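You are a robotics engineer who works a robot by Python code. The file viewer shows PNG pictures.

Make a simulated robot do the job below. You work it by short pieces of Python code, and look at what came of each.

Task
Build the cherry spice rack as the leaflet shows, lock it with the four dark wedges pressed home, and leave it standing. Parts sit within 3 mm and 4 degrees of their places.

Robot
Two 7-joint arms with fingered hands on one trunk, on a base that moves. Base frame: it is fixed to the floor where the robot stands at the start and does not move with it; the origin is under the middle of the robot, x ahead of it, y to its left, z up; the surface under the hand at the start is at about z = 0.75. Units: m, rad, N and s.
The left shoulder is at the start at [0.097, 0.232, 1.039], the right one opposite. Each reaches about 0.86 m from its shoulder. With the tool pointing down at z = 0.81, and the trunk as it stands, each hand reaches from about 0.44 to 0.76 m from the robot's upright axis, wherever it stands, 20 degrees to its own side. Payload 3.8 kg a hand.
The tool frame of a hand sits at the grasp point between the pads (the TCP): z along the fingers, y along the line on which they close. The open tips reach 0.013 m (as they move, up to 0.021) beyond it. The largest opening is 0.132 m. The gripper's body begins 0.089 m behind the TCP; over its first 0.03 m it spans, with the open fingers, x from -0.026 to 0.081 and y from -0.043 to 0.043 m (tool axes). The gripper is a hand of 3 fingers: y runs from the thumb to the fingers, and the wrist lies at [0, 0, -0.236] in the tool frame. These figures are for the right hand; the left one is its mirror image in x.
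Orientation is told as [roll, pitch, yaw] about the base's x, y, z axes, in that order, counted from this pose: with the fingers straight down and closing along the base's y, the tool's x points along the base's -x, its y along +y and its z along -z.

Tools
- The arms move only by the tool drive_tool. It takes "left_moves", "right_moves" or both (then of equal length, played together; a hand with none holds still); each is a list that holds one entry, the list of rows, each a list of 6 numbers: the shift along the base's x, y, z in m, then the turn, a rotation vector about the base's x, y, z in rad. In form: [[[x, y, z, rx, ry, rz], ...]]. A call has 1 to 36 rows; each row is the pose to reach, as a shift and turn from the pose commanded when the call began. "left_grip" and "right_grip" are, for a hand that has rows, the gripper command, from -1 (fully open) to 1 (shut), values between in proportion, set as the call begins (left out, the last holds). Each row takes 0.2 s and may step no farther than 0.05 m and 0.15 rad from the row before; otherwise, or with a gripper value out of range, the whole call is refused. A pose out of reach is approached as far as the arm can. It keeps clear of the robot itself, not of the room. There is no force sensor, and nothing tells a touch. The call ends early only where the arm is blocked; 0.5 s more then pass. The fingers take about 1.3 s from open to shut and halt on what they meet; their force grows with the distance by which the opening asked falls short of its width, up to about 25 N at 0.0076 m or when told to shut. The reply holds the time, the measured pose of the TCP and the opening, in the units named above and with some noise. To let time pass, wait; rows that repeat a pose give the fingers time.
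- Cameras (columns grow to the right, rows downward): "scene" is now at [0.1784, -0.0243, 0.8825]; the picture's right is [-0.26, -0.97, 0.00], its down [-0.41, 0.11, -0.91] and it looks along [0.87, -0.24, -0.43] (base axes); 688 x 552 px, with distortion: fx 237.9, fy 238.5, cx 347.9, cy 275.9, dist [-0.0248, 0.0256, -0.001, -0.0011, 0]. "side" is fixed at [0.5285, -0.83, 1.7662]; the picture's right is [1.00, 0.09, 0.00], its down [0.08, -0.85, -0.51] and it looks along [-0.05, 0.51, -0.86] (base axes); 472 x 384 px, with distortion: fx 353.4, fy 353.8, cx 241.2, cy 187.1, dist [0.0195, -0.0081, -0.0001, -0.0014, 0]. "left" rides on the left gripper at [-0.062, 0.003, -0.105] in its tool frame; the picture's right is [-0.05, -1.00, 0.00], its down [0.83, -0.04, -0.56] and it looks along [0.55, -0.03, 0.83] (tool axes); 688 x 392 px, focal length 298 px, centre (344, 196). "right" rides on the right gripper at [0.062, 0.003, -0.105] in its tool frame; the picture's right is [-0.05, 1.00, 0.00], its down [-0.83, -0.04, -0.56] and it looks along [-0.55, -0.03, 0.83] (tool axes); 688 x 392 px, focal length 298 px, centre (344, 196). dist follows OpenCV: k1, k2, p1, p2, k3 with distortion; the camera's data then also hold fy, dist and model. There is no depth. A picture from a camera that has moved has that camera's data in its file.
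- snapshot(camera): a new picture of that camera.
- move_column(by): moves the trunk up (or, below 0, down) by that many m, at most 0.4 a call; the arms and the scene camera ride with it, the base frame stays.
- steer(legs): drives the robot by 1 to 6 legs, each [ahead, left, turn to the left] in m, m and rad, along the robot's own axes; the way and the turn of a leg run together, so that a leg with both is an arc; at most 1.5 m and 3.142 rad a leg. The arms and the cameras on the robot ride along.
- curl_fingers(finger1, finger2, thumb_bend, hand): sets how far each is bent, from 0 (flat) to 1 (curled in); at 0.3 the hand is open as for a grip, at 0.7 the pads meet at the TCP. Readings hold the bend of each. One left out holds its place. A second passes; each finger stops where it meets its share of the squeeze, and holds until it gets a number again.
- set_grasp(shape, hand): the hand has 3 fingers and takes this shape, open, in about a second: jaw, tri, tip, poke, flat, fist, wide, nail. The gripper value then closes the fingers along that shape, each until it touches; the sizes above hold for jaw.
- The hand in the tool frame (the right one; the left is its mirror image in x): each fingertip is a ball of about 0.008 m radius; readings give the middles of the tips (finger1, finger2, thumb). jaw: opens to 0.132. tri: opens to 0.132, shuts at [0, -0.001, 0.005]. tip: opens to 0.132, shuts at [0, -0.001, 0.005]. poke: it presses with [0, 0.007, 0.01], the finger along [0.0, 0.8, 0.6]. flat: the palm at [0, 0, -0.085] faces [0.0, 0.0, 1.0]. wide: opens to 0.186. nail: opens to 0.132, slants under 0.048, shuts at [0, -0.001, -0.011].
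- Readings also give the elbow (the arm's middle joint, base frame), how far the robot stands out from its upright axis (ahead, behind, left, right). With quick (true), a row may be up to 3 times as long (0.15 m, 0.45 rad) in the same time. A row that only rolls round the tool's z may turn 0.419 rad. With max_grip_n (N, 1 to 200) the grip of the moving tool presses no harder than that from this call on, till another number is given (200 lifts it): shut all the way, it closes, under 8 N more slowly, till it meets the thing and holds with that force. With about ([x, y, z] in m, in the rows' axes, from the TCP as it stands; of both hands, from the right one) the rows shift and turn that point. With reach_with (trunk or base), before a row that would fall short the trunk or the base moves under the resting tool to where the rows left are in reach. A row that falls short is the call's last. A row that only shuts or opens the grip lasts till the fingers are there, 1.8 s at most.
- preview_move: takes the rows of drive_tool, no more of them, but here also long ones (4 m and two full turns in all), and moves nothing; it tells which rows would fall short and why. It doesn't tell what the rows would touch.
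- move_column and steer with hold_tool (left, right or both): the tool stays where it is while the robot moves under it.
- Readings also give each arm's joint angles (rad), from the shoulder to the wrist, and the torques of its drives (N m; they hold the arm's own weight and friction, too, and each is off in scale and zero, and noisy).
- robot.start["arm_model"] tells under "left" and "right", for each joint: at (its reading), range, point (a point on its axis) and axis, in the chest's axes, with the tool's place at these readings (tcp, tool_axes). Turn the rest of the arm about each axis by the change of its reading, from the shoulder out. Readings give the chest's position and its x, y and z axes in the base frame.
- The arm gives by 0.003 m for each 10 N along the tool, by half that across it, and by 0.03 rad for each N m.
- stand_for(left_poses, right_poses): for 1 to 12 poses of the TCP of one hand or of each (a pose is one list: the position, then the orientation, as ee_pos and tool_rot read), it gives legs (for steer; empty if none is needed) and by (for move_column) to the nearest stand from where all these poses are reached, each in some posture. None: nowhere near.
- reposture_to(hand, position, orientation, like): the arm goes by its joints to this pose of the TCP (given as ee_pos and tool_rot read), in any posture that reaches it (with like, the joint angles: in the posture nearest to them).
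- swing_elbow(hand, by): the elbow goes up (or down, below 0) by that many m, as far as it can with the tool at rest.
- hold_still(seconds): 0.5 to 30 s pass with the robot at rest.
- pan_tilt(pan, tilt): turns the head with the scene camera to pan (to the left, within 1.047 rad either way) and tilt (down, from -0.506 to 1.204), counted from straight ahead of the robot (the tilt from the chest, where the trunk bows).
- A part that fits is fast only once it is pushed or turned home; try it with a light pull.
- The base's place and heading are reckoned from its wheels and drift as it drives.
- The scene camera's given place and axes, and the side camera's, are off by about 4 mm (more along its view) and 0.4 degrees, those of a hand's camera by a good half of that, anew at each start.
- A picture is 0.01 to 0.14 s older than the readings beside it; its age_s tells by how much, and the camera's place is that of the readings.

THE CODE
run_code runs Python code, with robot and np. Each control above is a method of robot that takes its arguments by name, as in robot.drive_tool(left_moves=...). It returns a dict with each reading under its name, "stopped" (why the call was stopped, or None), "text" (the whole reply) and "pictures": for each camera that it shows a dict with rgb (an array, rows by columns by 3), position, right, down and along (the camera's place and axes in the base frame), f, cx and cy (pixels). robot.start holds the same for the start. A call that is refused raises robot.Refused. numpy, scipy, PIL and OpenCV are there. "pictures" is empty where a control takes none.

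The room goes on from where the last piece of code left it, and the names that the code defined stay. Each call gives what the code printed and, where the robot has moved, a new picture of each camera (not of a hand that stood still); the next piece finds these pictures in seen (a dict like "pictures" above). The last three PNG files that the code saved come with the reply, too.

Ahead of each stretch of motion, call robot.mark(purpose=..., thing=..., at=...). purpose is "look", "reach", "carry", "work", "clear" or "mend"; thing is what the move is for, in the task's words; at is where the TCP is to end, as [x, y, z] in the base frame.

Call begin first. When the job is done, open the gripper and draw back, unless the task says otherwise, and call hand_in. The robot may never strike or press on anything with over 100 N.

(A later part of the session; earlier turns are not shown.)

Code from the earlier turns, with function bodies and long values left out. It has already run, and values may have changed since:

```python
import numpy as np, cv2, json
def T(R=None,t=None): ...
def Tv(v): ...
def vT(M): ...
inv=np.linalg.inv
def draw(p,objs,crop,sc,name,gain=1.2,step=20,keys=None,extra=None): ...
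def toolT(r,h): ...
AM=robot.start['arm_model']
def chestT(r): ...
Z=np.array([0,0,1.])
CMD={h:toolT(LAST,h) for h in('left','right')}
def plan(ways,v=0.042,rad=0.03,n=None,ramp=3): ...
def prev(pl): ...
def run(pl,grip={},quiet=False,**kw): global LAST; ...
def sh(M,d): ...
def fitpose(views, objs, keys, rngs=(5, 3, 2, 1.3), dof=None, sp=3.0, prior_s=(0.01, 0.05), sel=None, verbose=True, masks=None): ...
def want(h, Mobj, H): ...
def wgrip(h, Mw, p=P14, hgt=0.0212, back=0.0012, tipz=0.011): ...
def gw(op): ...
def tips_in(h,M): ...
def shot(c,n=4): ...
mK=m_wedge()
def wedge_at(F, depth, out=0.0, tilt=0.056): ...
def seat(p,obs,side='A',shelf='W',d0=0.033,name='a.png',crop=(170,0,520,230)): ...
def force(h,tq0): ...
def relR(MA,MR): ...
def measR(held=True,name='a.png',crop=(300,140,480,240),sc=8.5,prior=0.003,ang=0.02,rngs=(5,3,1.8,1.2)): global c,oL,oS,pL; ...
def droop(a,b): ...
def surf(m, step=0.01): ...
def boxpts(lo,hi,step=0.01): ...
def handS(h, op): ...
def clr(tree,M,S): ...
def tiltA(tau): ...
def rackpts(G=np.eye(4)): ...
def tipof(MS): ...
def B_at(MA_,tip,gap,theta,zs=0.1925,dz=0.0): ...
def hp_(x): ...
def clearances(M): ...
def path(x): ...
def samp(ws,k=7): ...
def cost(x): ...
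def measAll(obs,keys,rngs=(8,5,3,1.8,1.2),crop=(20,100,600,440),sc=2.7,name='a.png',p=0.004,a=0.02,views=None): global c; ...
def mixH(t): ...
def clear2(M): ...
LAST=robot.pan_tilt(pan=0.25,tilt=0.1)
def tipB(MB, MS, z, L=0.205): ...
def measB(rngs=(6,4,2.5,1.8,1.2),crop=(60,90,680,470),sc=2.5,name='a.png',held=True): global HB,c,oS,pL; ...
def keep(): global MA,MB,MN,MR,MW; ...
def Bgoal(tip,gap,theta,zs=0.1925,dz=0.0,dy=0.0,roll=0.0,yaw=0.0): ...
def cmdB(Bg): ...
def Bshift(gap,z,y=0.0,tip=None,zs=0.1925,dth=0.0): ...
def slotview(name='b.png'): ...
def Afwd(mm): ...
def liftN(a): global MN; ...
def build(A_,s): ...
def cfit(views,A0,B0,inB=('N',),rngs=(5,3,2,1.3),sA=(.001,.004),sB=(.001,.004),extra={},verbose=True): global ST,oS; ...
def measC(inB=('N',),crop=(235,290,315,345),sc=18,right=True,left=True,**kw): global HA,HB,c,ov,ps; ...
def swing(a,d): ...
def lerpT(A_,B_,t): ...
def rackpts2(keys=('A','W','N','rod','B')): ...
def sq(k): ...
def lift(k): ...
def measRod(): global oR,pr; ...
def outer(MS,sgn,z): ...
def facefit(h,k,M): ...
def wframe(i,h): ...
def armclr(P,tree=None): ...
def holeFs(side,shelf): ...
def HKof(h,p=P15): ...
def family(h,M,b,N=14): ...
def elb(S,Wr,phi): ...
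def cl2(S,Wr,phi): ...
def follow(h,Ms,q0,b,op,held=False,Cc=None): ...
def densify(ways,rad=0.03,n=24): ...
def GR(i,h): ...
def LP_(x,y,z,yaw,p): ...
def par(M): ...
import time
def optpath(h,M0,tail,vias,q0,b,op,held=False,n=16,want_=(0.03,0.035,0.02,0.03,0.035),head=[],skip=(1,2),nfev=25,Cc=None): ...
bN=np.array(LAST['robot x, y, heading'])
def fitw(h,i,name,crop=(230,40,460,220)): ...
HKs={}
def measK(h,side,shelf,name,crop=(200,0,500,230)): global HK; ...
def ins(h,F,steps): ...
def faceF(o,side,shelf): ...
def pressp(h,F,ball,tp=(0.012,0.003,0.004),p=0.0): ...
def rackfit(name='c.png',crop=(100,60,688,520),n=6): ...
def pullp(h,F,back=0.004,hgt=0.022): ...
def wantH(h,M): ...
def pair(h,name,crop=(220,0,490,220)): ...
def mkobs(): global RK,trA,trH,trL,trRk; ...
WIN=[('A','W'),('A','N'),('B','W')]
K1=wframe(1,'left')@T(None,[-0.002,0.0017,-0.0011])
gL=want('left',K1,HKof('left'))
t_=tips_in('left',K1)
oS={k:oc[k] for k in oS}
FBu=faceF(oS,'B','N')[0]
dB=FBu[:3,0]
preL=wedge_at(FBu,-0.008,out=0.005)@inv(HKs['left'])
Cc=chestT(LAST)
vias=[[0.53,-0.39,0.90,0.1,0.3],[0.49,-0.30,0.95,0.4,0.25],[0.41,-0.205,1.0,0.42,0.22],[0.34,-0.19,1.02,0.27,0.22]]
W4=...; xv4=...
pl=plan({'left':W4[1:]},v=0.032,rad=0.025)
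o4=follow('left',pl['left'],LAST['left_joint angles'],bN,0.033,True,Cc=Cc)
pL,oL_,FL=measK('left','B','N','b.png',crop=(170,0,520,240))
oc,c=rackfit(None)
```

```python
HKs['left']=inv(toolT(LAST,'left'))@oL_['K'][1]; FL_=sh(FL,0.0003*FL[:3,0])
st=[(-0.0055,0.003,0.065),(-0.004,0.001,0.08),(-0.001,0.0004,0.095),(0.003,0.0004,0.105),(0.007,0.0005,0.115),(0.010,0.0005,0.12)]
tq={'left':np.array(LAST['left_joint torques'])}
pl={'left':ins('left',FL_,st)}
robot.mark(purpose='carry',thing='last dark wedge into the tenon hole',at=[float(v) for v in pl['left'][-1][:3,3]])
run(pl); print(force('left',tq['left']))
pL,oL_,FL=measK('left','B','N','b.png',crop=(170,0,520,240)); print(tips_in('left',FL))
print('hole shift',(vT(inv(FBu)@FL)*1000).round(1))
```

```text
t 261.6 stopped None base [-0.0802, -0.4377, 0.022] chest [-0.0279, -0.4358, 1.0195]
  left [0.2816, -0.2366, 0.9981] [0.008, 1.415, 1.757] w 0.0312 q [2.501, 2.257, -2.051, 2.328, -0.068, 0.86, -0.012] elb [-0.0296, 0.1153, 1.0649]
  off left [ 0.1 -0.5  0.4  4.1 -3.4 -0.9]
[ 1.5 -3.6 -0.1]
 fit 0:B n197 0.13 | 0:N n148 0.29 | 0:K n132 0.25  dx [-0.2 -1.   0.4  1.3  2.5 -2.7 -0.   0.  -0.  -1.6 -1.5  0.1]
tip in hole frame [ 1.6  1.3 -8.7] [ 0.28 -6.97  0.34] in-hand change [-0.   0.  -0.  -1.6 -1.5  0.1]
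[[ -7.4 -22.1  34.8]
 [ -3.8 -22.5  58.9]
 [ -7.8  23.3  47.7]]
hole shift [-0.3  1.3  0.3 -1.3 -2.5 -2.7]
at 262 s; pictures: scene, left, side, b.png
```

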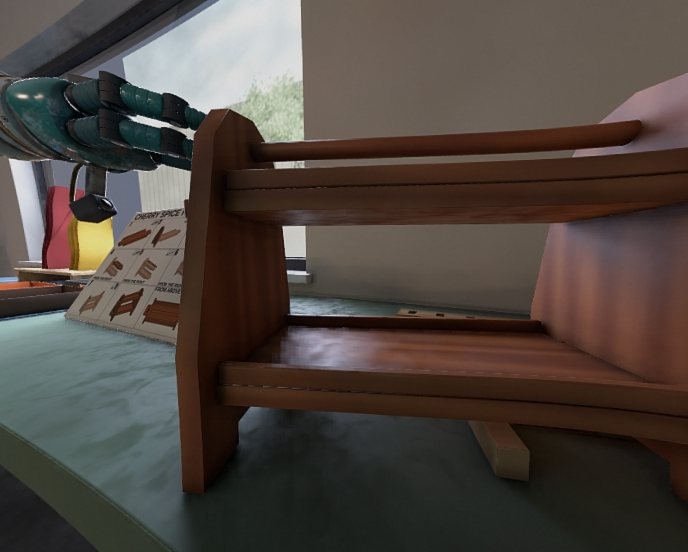

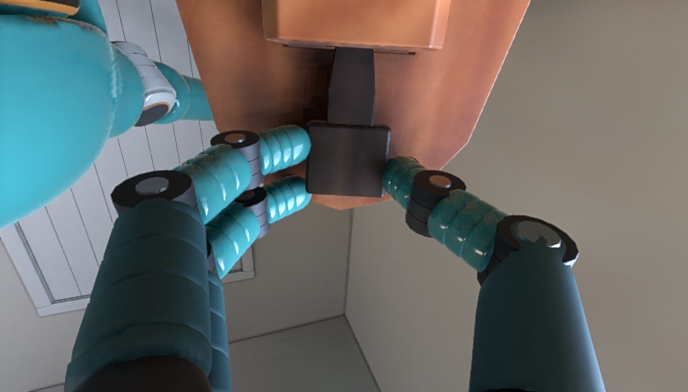

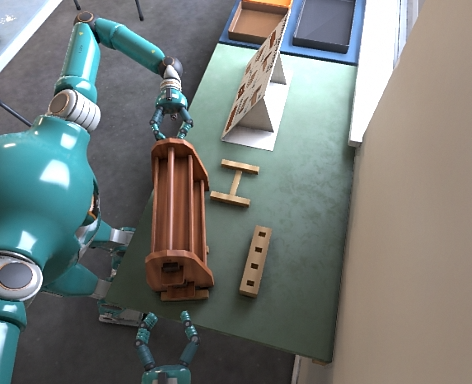

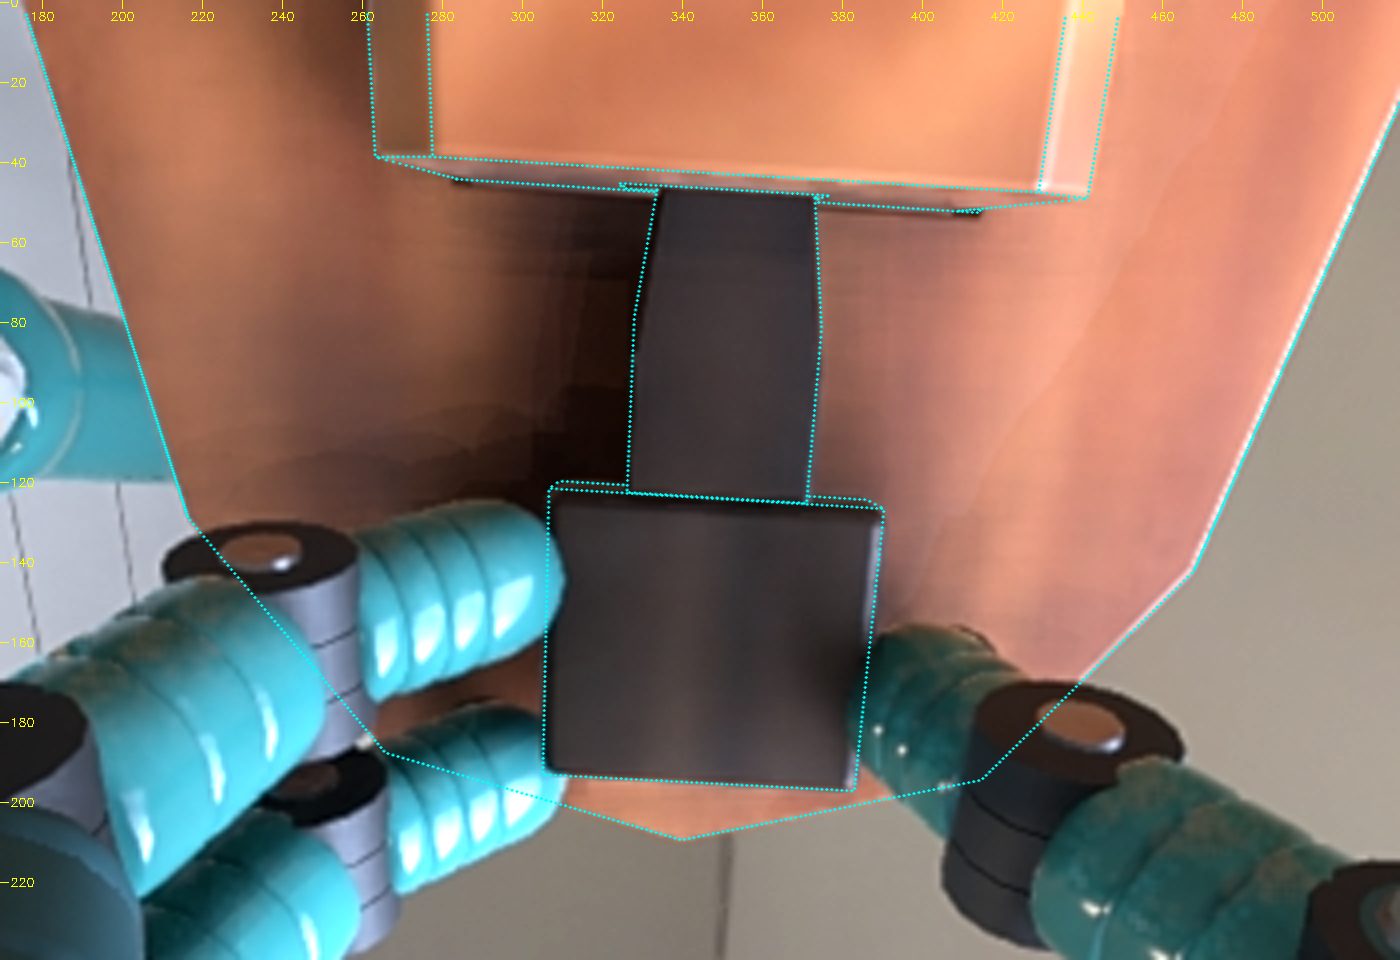

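```python
HKs['left']=inv(toolT(LAST,'left'))@oL_['K'][1]; FL_=FL.copy()
pl={'left':ins('left',FL_,[(0.012,0.0008,0.122),(0.016,0.0008,0.125),(0.018,0.0008,0.125)])}
run(pl); print(force('left',tq['left']),tips_in('left',FL_))
robot.mark(purpose='clear',thing='last dark wedge',at=[float(v) for v in CMD['left'][:3,3]])
run({'left':[CMD['left'].copy()]},grip={'left':gw(0.043)})
oc,c=rackfit(None)
pl_=shot('left',5); oKL,FL=seat(pl_,dict(oc),'B','N',d0=[0.031,0.0345],name='b.png')
```

```text
t 262.4 stopped None base [-0.0802, -0.4377, 0.022] chest [-0.0279, -0.4358, 1.0195]
  left [0.2798, -0.2335, 0.9889] [0.063, 1.416, 1.812] w 0.0312 q [2.491, 2.251, -2.079, 2.327, -0.061, 0.86, -0.045] elb [-0.0307, 0.1152, 1.0682]
  off left [-0.8  2.4  0.4  5.5  0.5  6.4]
[-1.1 -1.2 -1.1] [[-10.7 -23.5  25.8]
 [ -7.2 -23.7  49.9]
 [-11.2  22.1  38.4]]
t 263.6 stopped None base [-0.0802, -0.4377, 0.022] chest [-0.0279, -0.4358, 1.0195]
  left [0.2798, -0.2335, 0.9887] [0.067, 1.417, 1.814] w 0.0427 q [2.491, 2.253, -2.077, 2.327, -0.061, 0.86, -0.044] elb [-0.0307, 0.1152, 1.0682]
  off left [-0.8  2.4  0.2  4.4  0.9  4.4]
 fit 0:A n129 0.13 | 0:W n742 0.57 | 0:N n748 0.26 | 0:rod n271 0.26 | 0:B n328 0.27  dx [-0.1  0.3 -0.   0.   0.6  0.4]
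A [ 0.254  0.109 -0.012] B [0.141 0.09  0.18 ]
 fit 0:B n187 0.09 | 0:N n186 0.29  dx [ 1.1  0.3  0.1  2.2  8.3  0.2  2.2 -0.5  0.1 -1.6 -0.1 -0.2]
 fit 0:K n112 0.18  dx [ 0.1 -1.2 -3.7 -3.4  0.  -0. ]
head above tenon [ 0.1 -1.2  1.8] [-0.2  0.  -0. ]
 fit 0:K n105 0.18  dx [ 0.  -1.2 -0.2 -2.8  0.  -0. ]
head above tenon [ 0.  -1.2  1.8] [-0.16  0.   -0.  ]
at 264 s; pictures: scene, left, side, b.png
```

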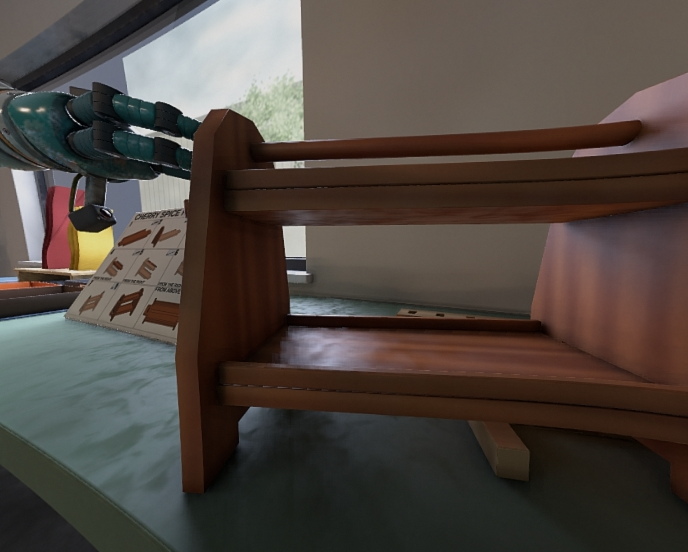

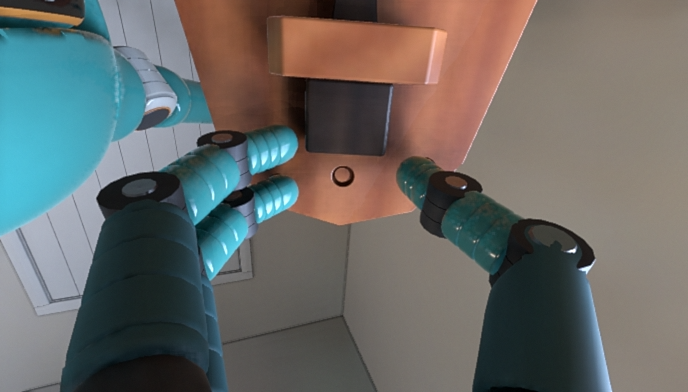

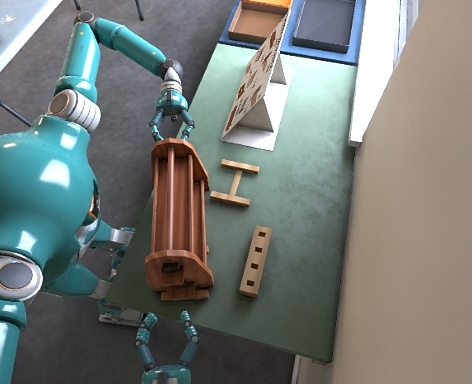

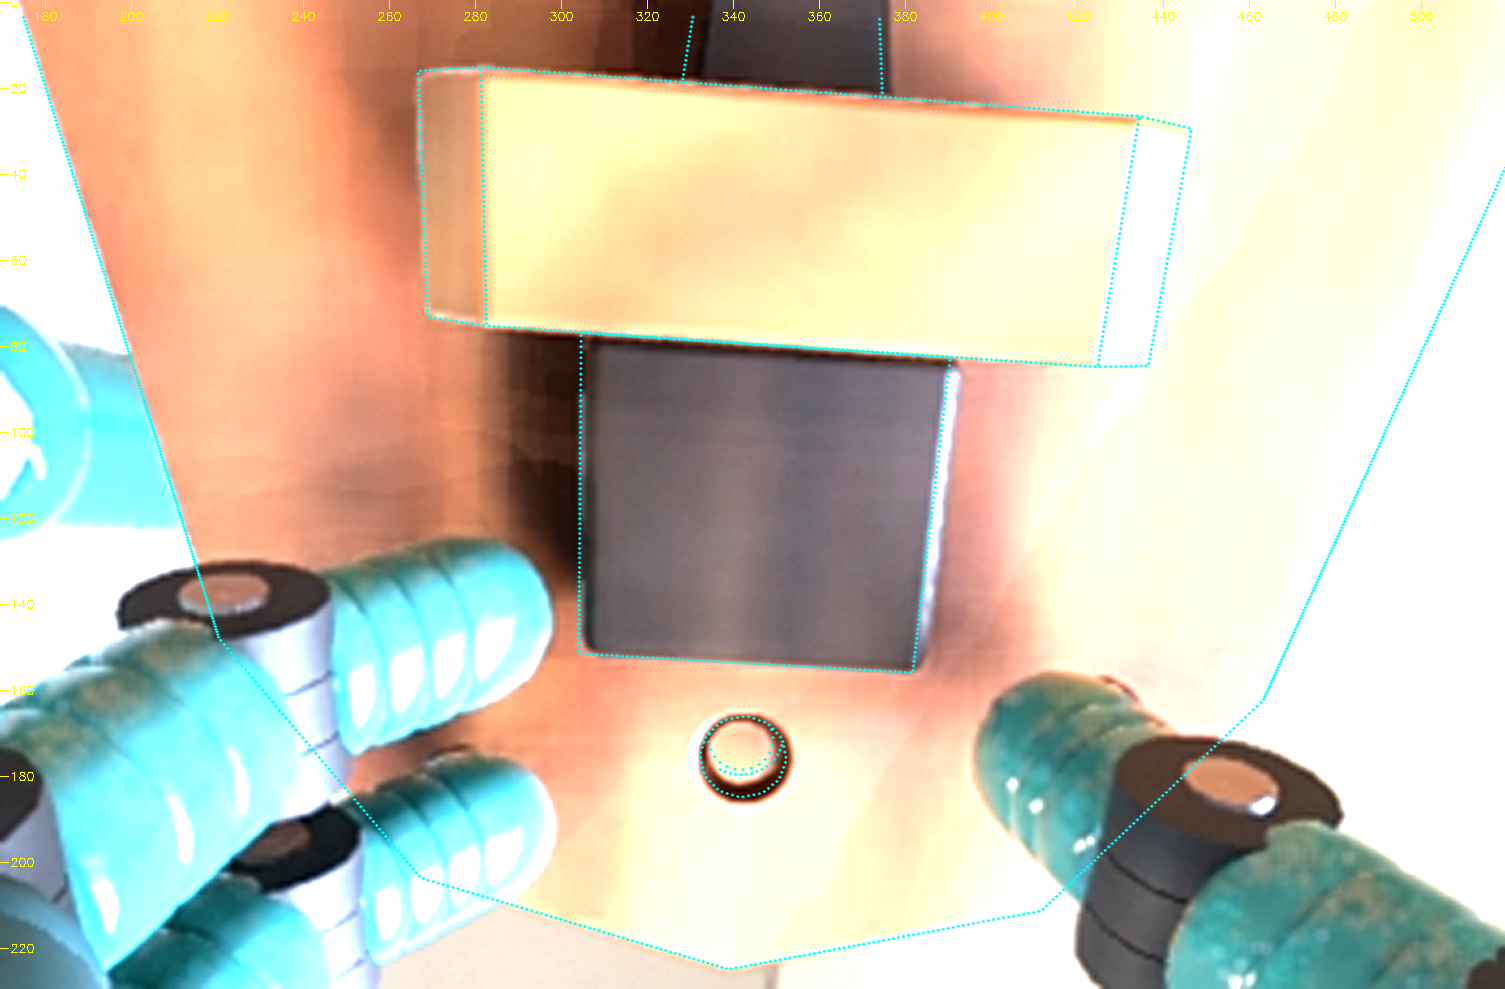

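```python
oS={k:oc[k] for k in oS}; keep()
FL=lerpT(faceF(oS,'B','N')[0],faceF(oKL,'B','N')[0],0.6); FL[:3,:3]=faceF(oS,'B','N')[0][:3,:3]; h='left'
u1=pressp(h,FL,[-0.011,0,0.046],p=0.03); u2=pressp(h,FL,[-0.0085,0,0.0455])
robot.mark(purpose='reach',thing='head of the last wedge',at=[float(v) for v in u2[:3,3]])
run(plan({h:[u1]},n=3,ramp=0.5),quiet=True)
run(plan({h:[u2]},n=5,ramp=1),grip={h:1},max_grip_n=12)
print(tips_in(h,FL),LAST['left_fingertips'])
pl_=shot('left',5); oKL,_=seat(pl_,dict(oS),'B','N',d0=[0.0345],name='b.png'); FL2=faceF(oKL,'B','N')[0]; print((vT(inv(FL)@FL2)*1000).round(1))
```

```text
t 266.1 stopped None base [-0.0802, -0.4377, 0.022] chest [-0.0279, -0.4358, 1.0223]
  left [0.2825, -0.2333, 1.0074] [-0.486, 1.564, 1.26] w 0.0126 q [2.543, 2.25, -2.197, 2.302, 0.101, 0.895, -0.227] elb [-0.028, 0.1173, 1.0599]
  off left [ 0.1  0.2 -0.4  2.1  0.4 -0.6]
[[ -7.4 -11.9  44.5]
 [ -8.1  -8.2  68.9]
 [ -8.3  17.5  57.4]] [[-0.0126, 0.0151, 0.0053], [0.0118, 0.0114, 0.0045], [0.0003, -0.0143, 0.0043]]
 fit 0:B n188 0.07 | 0:N n80 0.24  dx [-0.6 -0.4  0.3  3.8  3.7 -0.1  0.1 -1.3 -0.2 -0.9 -0.  -0.2]
 fit 0:K n133 0.26  dx [ 0.1 -1.  -0.9 -0.5 -0.1  0. ]
head above tenon [ 0.1 -1.   1.1] [-0.03 -0.01  0.  ]
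[ 1.5  1.  -0.3 -3.8 -3.7 -0.2]
at 266 s; pictures: scene, left, side, b.png
```

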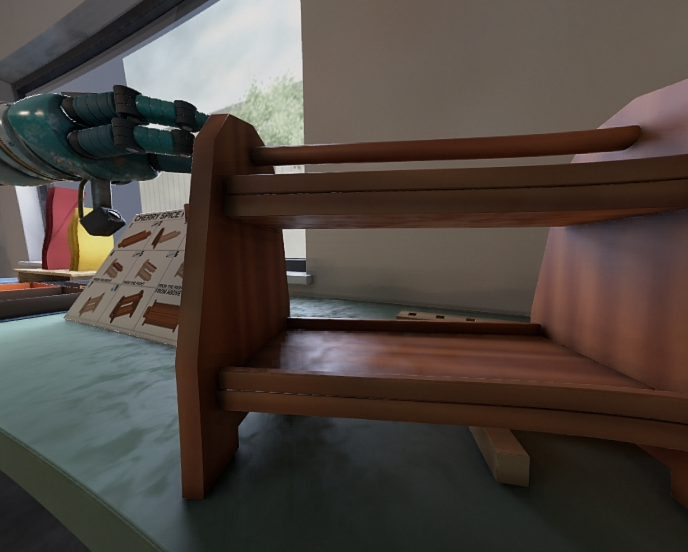

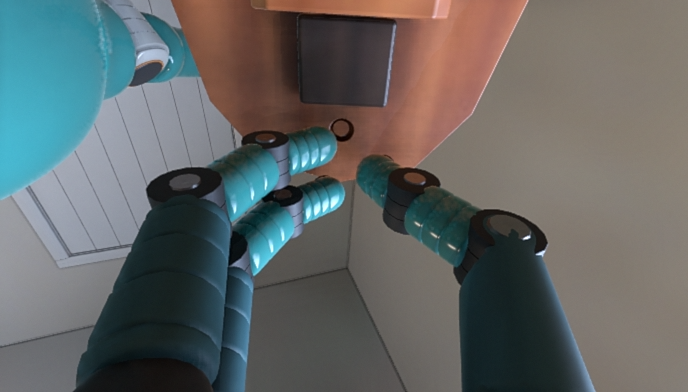

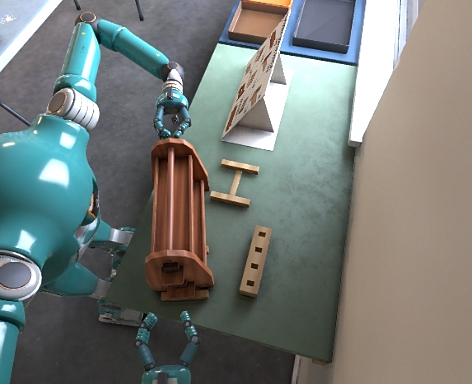

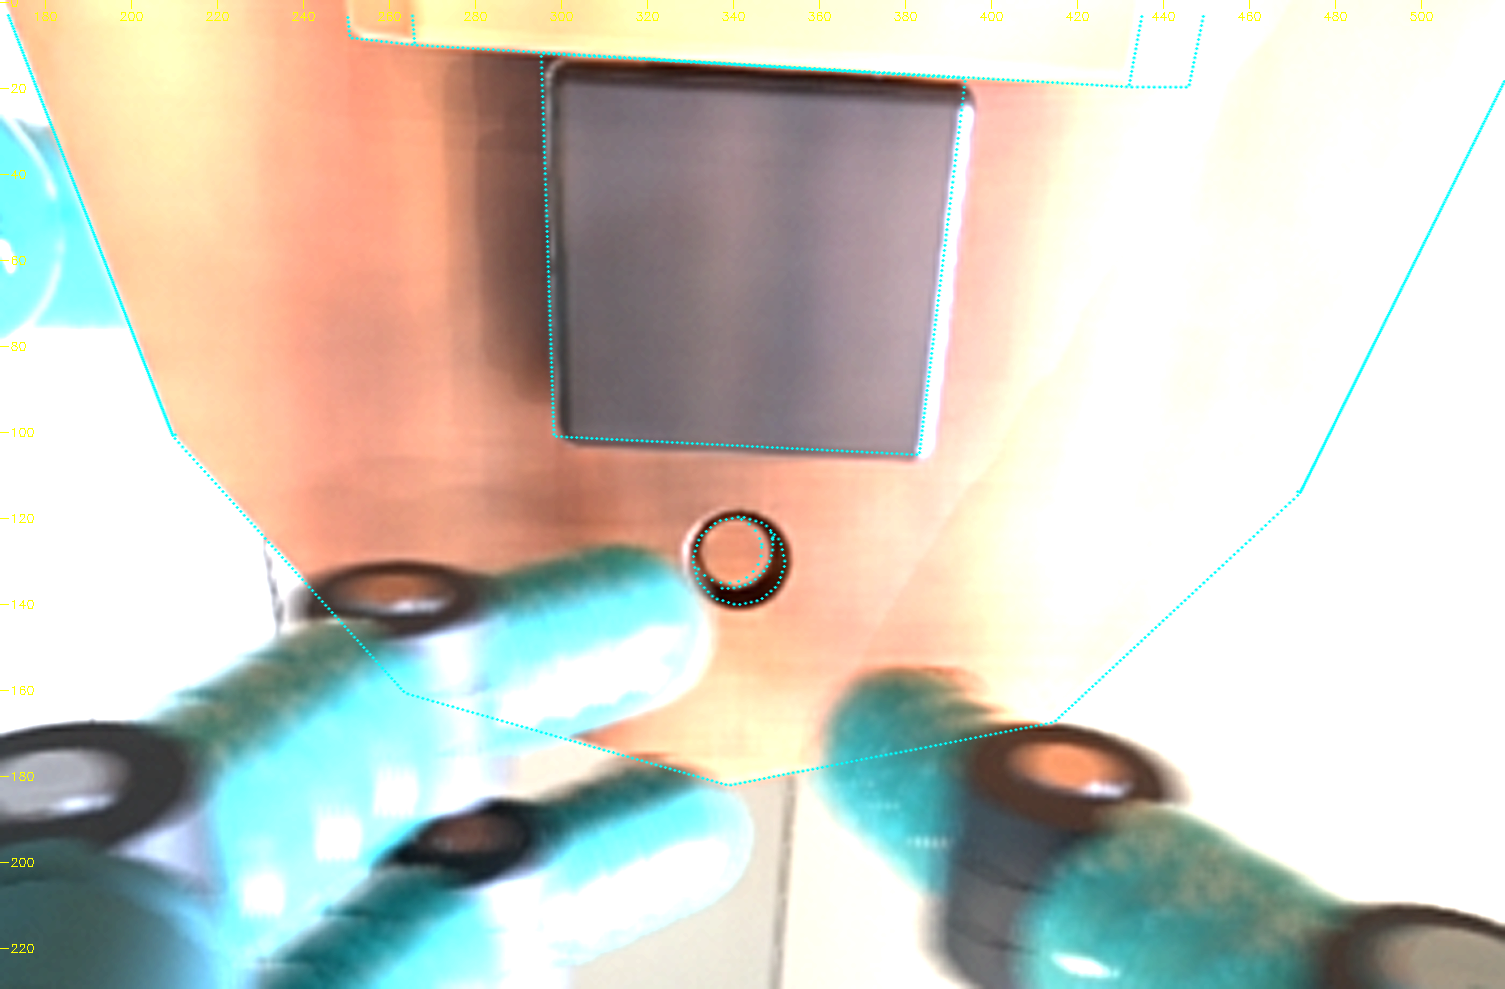

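```python
FL=lerpT(FL,FL2,0.8); FL[:3,:3]=faceF(oS,'B','N')[0][:3,:3]
C0={h:wantH(h,pressp(h,FL,[-0.0038,0,0.046]))}; tq={h:np.array(LAST[h+'_joint torques'])}
robot.mark(purpose='work',thing='press the last wedge home',at=[float(v) for v in C0[h][:3,3]-0.025*Z])
run({h:[sh(C0[h],-0.0025*FL[:3,0]-0.001*Z)]+[sh(C0[h],-d*Z) for d in (0.003,0.007,0.0105,0.013)]})
print(force(h,tq[h]),tips_in(h,FL),LAST[h+'_fingertips'])
```

```text
t 267.7 stopped None base [-0.0802, -0.4377, 0.022] chest [-0.028, -0.4359, 1.0223]
  left [0.2836, -0.2385, 0.9969] [-0.788, 1.563, 0.957] w 0.0 q [2.541, 2.225, -2.239, 2.307, 0.122, 0.876, -0.288] elb [-0.0251, 0.1198, 1.0649]
  off left [-0.4  0.8  1.5  4.1 -1.6 -2.3]
[ 1.3 -3.6 -5.6] [[-5.5  0.1 34.9]
 [-2.6 -0.  59.6]
 [-5.5  5.1 46.6]] [[-0.0119, 0.0024, 0.003], [0.0128, 0.0025, 0.0058], [-0.0002, -0.0026, 0.003]]
at 268 s; pictures: scene, left, side
```

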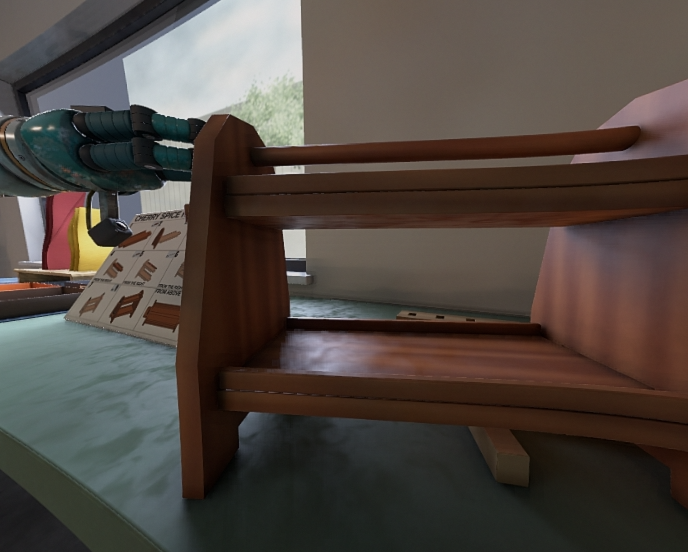

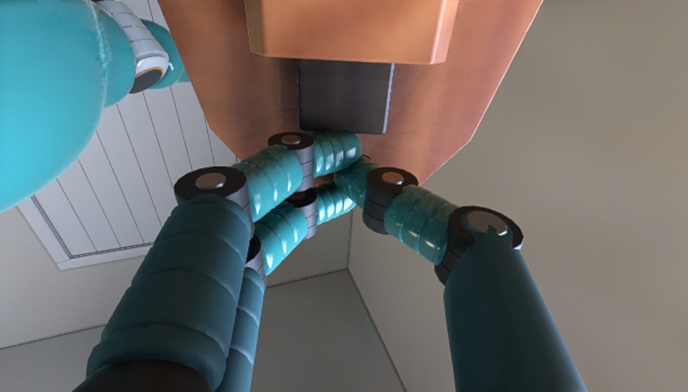

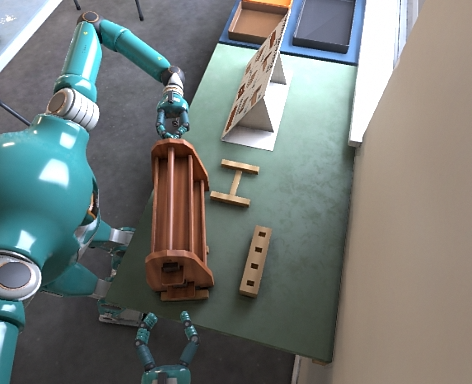

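```python
run({h:[sh(C0[h],-d*Z+0.002*k*FL[:3,0]) for d,k in ((0.0145,0.8),(0.0175,1),(0.0205,1),(0.0235,1),(0.0255,1))]})
print(force(h,tq[h]),tips_in(h,FL),LAST[h+'_fingertips'])
pl_=shot('left',5); oKL,_=seat(pl_,dict(oS),'B','N',d0=[0.036],name='b.png')
```

```text
t 268.9 stopped None base [-0.0802, -0.4377, 0.022] chest [-0.0292, -0.4361, 1.0222]
  left [0.2832, -0.2409, 0.9948] [-2.594, 1.557, -0.853] w 0.0 q [2.489, 2.201, -2.213, 2.307, 0.178, 0.881, -0.353] elb [-0.015, 0.1173, 1.0672]
  off left [ -1.2   0.3  11.9 -12.7  -6.2  -6.3]
[ -1.9  -1.8 -38.9] [[-2.8 -0.4 32.5]
 [-0.6 -0.9 57.6]
 [-2.4  5.6 45. ]] [[-0.0123, 0.0021, 0.0032], [0.0128, 0.0025, 0.0058], [0.0002, -0.0039, 0.0037]]
 fit 0:B n198 0.05 | 0:N n154 0.31  dx [-1.3 -0.5 -1.   2.3  0.3  0.1 -1.3 -1.2 -1.6 -3.6  0.3 -0.2]
 fit 0:K n56 0.32  dx [ 0.2 -0.8  0.3 -1.2  0.1  0.1]
head above tenon [ 0.2 -0.8  0.8] [-0.07  0.01  0.  ]
at 269 s; pictures: scene, left, side, b.png
```

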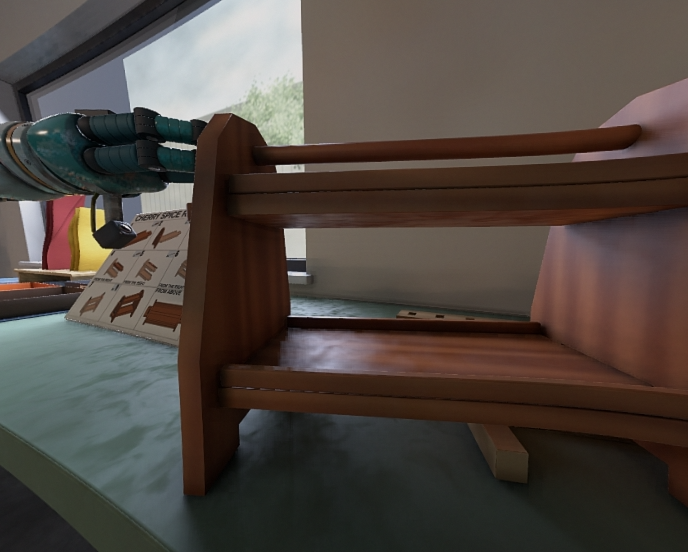

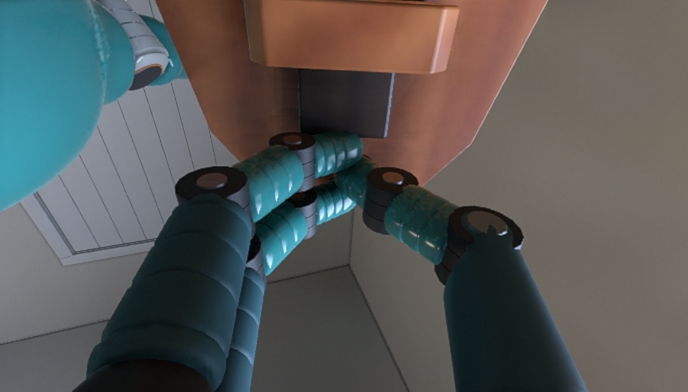

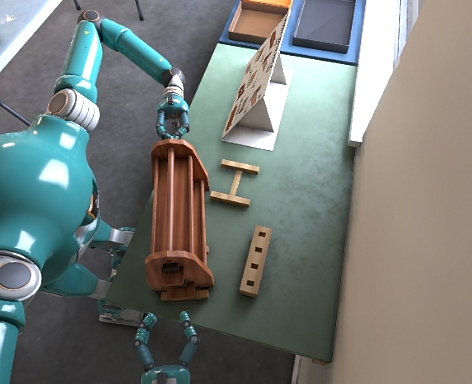

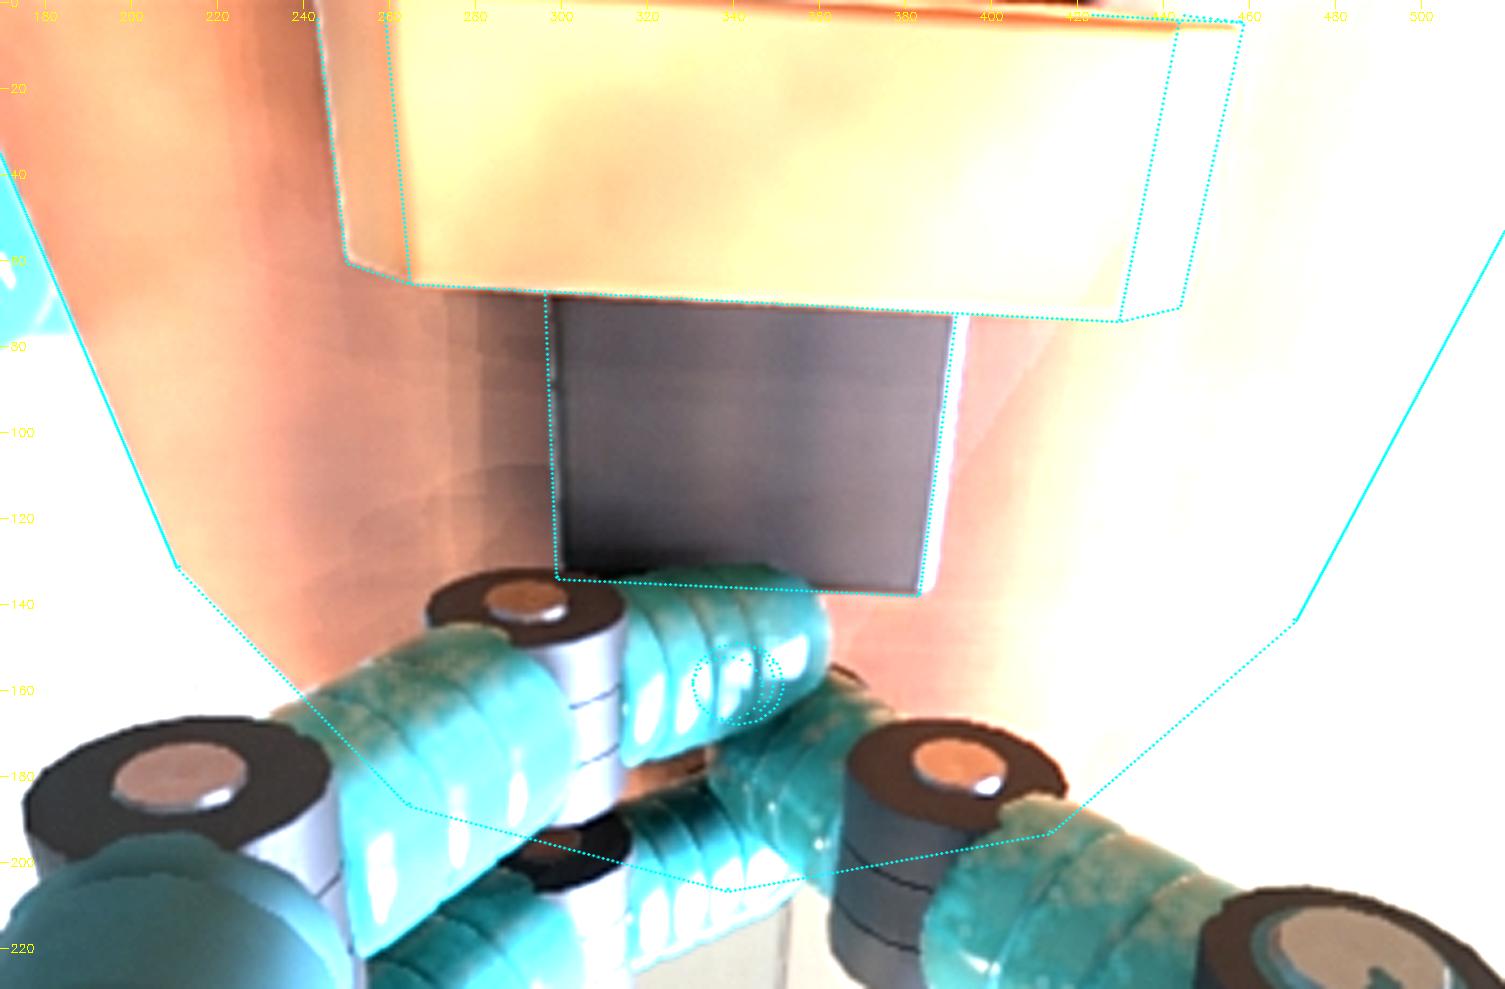

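```python
robot.mark(purpose='reach',thing='last wedge, for a light pull',at=[float(v) for v in pullp(h,FL)[:3,3]])
d_=FL[:3,0]
run({h:[sh(C0[h],-0.016*Z+0.001*d_),sh(C0[h],-0.007*Z),sh(C0[h],-0.005*Z-0.008*d_),sh(C0[h],-0.008*Z-0.012*d_)]},quiet=True)
run(plan({h:[pullp(h,FL,back=0.0175,hgt=0.024)]},n=5,ramp=1),grip={h:gw(0.046)})
pl_=shot('left',5); oKL,_=seat(pl_,dict(oS),'B','N',d0=[0.036],name='b.png',crop=(200,0,500,240))
FL3,cL=faceF(oKL,'B','N'); print(cL,(vT(inv(FL)@FL3)*1000).round(1)); print(tips_in('left',FL3))
```

```text
t 271.6 stopped None base [-0.0802, -0.4377, 0.022] chest [-0.0279, -0.4349, 1.0216]
  left [0.2773, -0.2246, 0.9745] [0.014, 1.521, 1.761] w 0.0461 q [2.414, 2.232, -2.176, 2.288, 0.101, 0.92, -0.325] elb [-0.03, 0.1161, 1.0707]
  off left [-1.4  0.2  0.1 -4.7  3.1  0.4]
 fit 0:B n206 0.09 | 0:N n180 0.54  dx [-0.2  0.7  0.1  3.3  3.1 -1.3 -1.3 -0.4  0.2 -3.  -1.1  0.3]
 fit 0:K n99 0.32  dx [ 0.1 -0.6 -0.  15.9  0.  -0.2]
head above tenon [ 0.1 -0.6  0.5] [ 0.91  0.   -0.01]
[ 0.012 -0.     0.2  ] [ 0.1 -0.8  0.6 -3.3 -3.1  0.3]
[[-18.8 -30.8  11.6]
 [-17.6 -31.   36.1]
 [-19.1  31.7  23.4]]
at 272 s; pictures: scene, left, side, b.png
```

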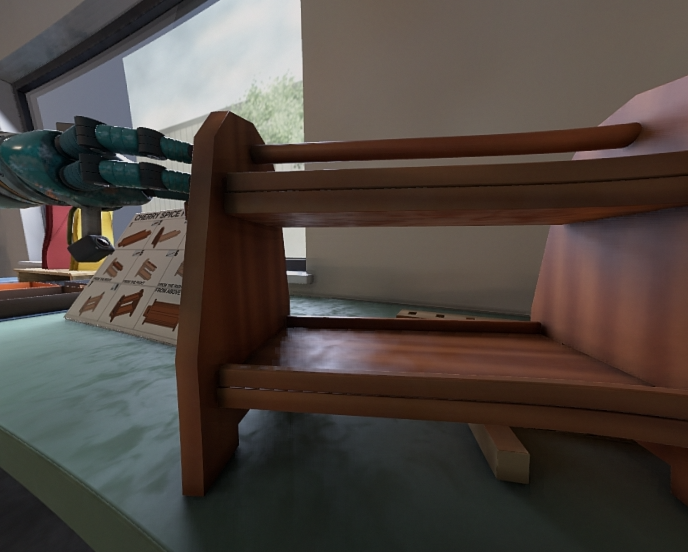

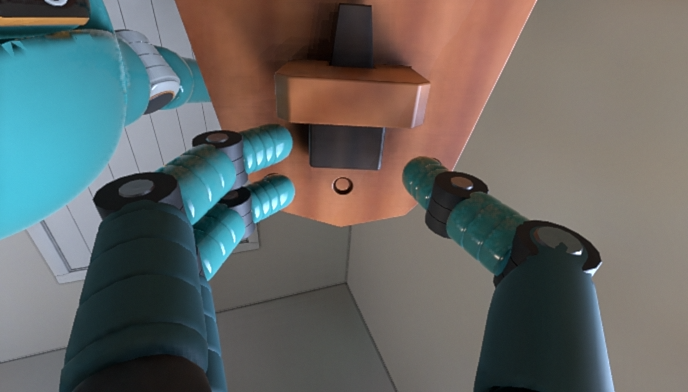

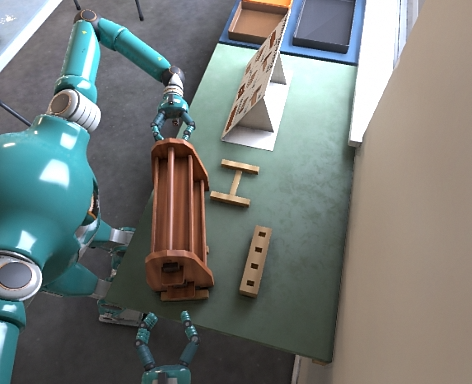

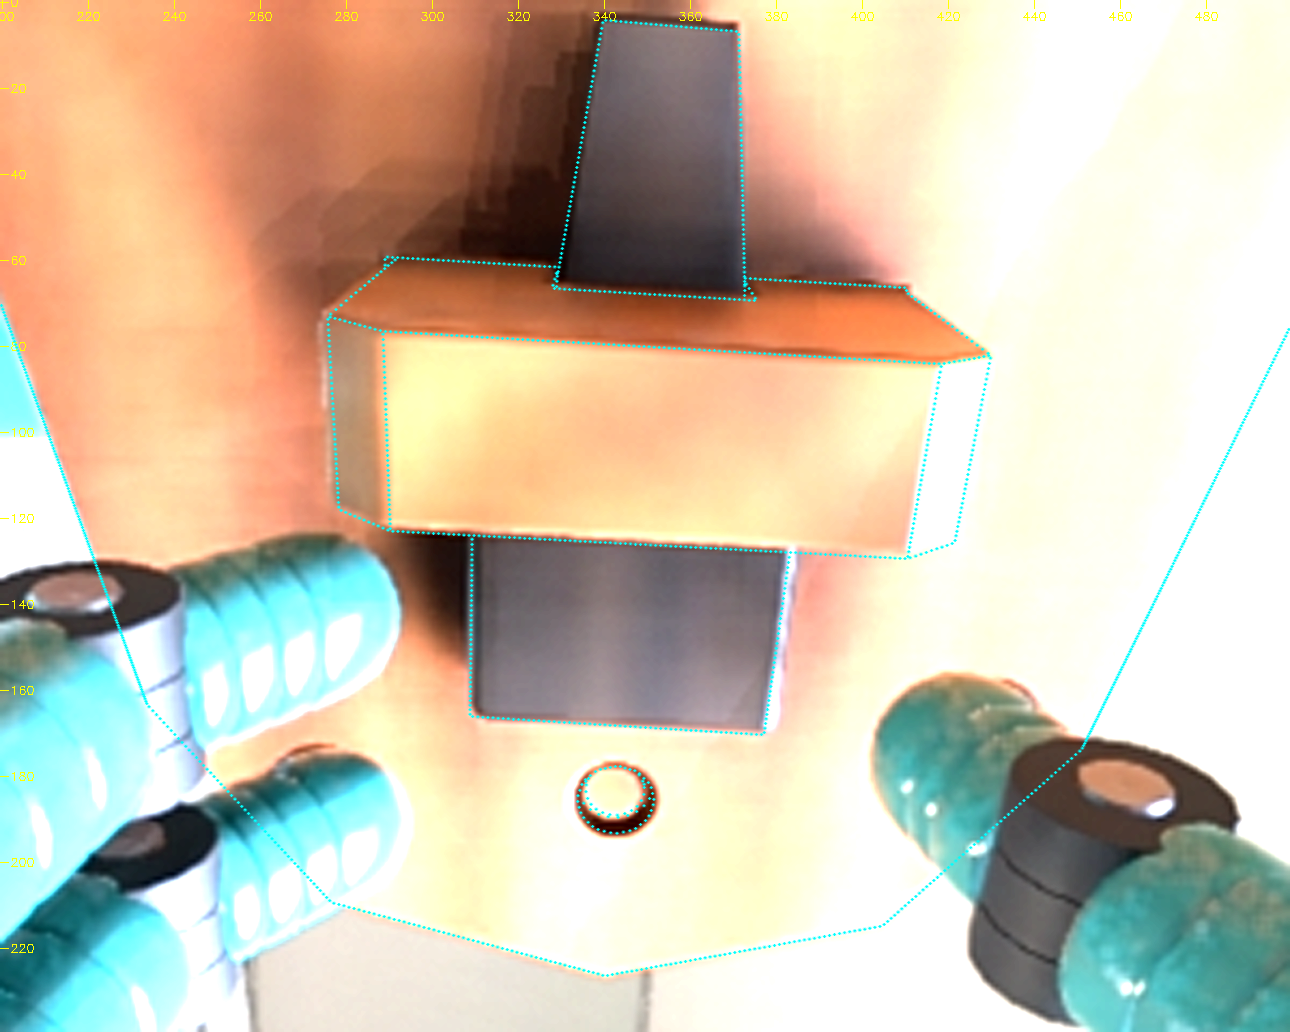

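```python
FLp=lerpT(FL,FL3,0.7)
run(plan({h:[wantH(h,wgrip(h,FLp,p=0.06,hgt=0.0225,back=0.0042,tipz=0.0052))]},n=3,ramp=1),quiet=True); print(tips_in(h,FLp))
run({h:[CMD[h].copy()]},grip={h:1},max_grip_n=12); print(tips_in(h,FLp))
P0={h:shot(h,5)}; tq={h:np.array(LAST[h+'_joint torques'])}; M0_={h:toolT(LAST,h)}
if 0.026<LAST['left_grip_width']<0.034:
    C1={h:CMD[h].copy()}
    robot.mark(purpose='work',thing='light pull on the last wedge',at=[float(v) for v in CMD['left'][:3,3]+0.004*Z])
    run({h:[sh(C1[h],d*Z) for d in (0.002,0.004)]})
    P1={h:shot(h,5)}; print(force(h,tq[h]),(toolT(LAST,h)[:3,3]-M0_[h][:3,3])*1000)
    oc1,c1=rackfit(None); pair('left','b.png')
```

```text
[[ -4.  -29.9   9.1]
 [ -2.4 -30.2  33.6]
 [ -3.8  32.5  21.2]]
t 273.9 stopped None base [-0.0802, -0.4378, 0.022] chest [-0.028, -0.435, 1.0216]
  left [0.2807, -0.2396, 0.9724] [-0.063, 1.501, 1.682] w 0.0309 q [2.416, 2.199, -2.168, 2.318, 0.106, 0.86, -0.328] elb [-0.0192, 0.1167, 1.073]
  off left [-1.2 -1.4 -0.7  3.7  1.  -1.5]
[[ -3.7 -23.2   9.4]
 [ -1.8 -20.2  33.1]
 [ -5.1  22.6  21.9]]
t 274.8 stopped None base [-0.0802, -0.4377, 0.022] chest [-0.0276, -0.4349, 1.0216]
  left [0.2822, -0.2372, 0.9755] [-0.017, 1.5, 1.729] w 0.029 q [2.414, 2.199, -2.154, 2.314, 0.106, 0.86, -0.312] elb [-0.0192, 0.1167, 1.073]
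  off left [ 0.3  1.  -1.6  4.2  4.4 -0.4]
[-3.   2.3  6.7] [1.5 2.4 3.1]
 fit 0:A n123 0.18 | 0:W n738 0.62 | 0:N n744 0.25 | 0:rod n268 0.25 | 0:B n343 0.28  dx [-0.4 -0.1  0.  -0.3  0.  -4.5]
A [-0.145  0.401  0.038] B [1.273 0.645 0.05 ]
at 275 s; pictures: scene, left, side, b.png
```

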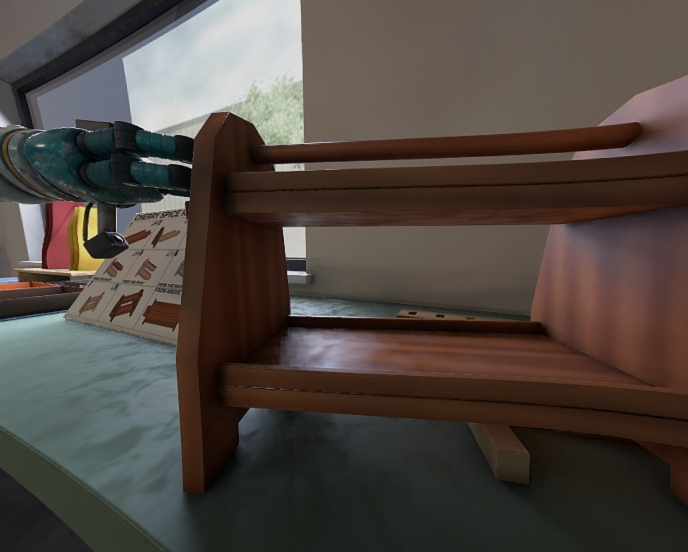

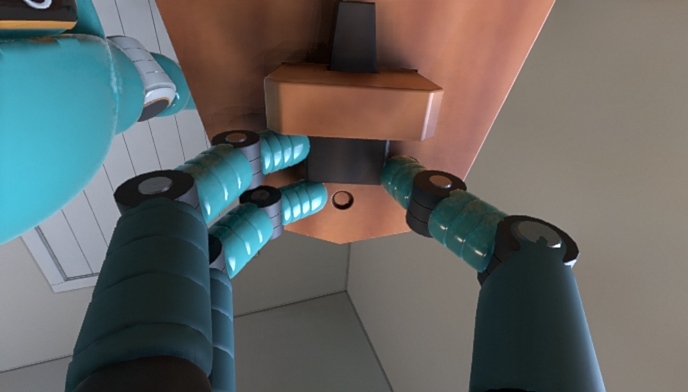

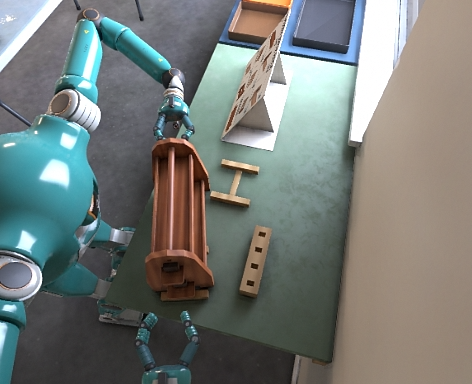

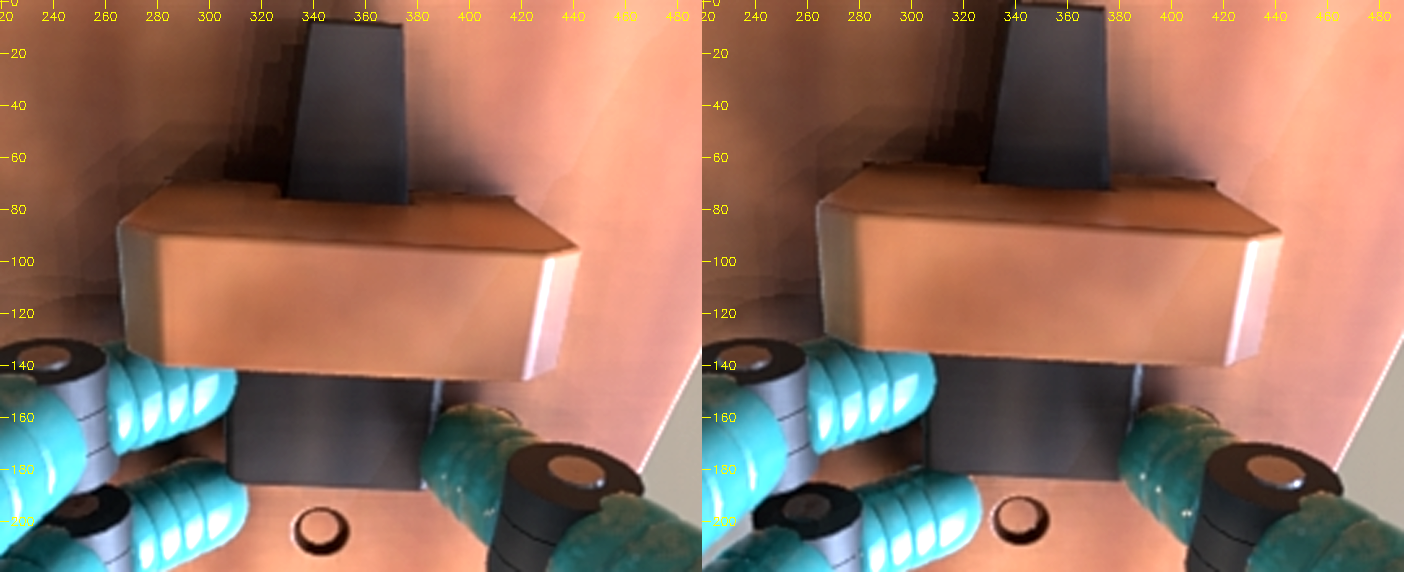

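```python
oS={k:oc1[k] for k in oS}; keep(); WIN.append(('B','N')); mkobs()
dB=holeFs('B','N')[:3,0]; dA=holeFs('A','N')[:3,0]
eL=sh(CMD['left'],-0.125*dB-0.085*Z); eR=sh(CMD['right'],-0.02*dA-0.10*Z)
robot.mark(purpose='clear',thing='finished spice rack',at=[float(v) for v in eL[:3,3]])
run({'left':[sh(CMD['left'],-0.003*Z-0.001*dB)]},grip={'left':gw(0.048)},quiet=True)
run({'left':[sh(CMD['left'],-0.008*dB+0.002*Z),sh(CMD['left'],-0.024*dB+0.004*Z)]},quiet=True)
pl=plan({'left':[sh(CMD['left'],-0.045*dB-0.004*Z),eL],'right':[eR]},v=0.032,ramp=2)
Cc=chestT(LAST); oL=follow('left',pl['left'],LAST['left_joint angles'],bN,0.11,Cc=Cc); oR=follow('right',pl['right'],LAST['right_joint angles'],bN,0.11,Cc=Cc)
print(oL[:,:6].T,oR[:,:6].min(0))
assert oL[:,0].min()>0.003 and oL[:,1].min()>0.03 and oL[:,5].max()<0.002 and oR[:,5].max()<0.002
run(pl,grip={'left':gw(0.12),'right':gw(0.12)})
```

```text
[[0.032 0.038 0.052 0.065 0.079 0.092 0.098]
 [0.168 0.16  0.15  0.138 0.126 0.118 0.114]
 [0.151 0.147 0.135 0.113 0.09  0.073 0.066]
 [0.172 0.172 0.171 0.171 0.171 0.171 0.171]
 [0.213 0.217 0.217 0.211 0.204 0.199 0.197]
 [0.    0.    0.    0.    0.    0.    0.   ]] [0.087 0.622 0.067 0.219 0.705 0.   ]
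t 278.2 stopped None base [-0.0802, -0.4378, 0.022] chest [-0.0279, -0.4349, 1.0215]
  left [0.2606, -0.1151, 0.894] [-0.093, 1.503, 1.654] w 0.1189 q [2.107, 2.173, -2.236, 1.955, 0.155, 1.302, -0.672] elb [-0.0183, 0.114, 1.0909]
  right [0.3659, -0.7229, 0.8937] [-0.008, -1.5, 1.756] w 0.1186 q [1.407, 1.709, -1.326, 1.52, 0.127, 1.546, -0.496] elb [0.1434, -0.9692, 1.0486]
  off left [-0.  -0.   1.4  1.9 -1.2  0.4]
  off right [-0.7  0.6  0.5  0.3 -2.1 -2. ]
at 278 s; pictures: scene, right, left, side
```

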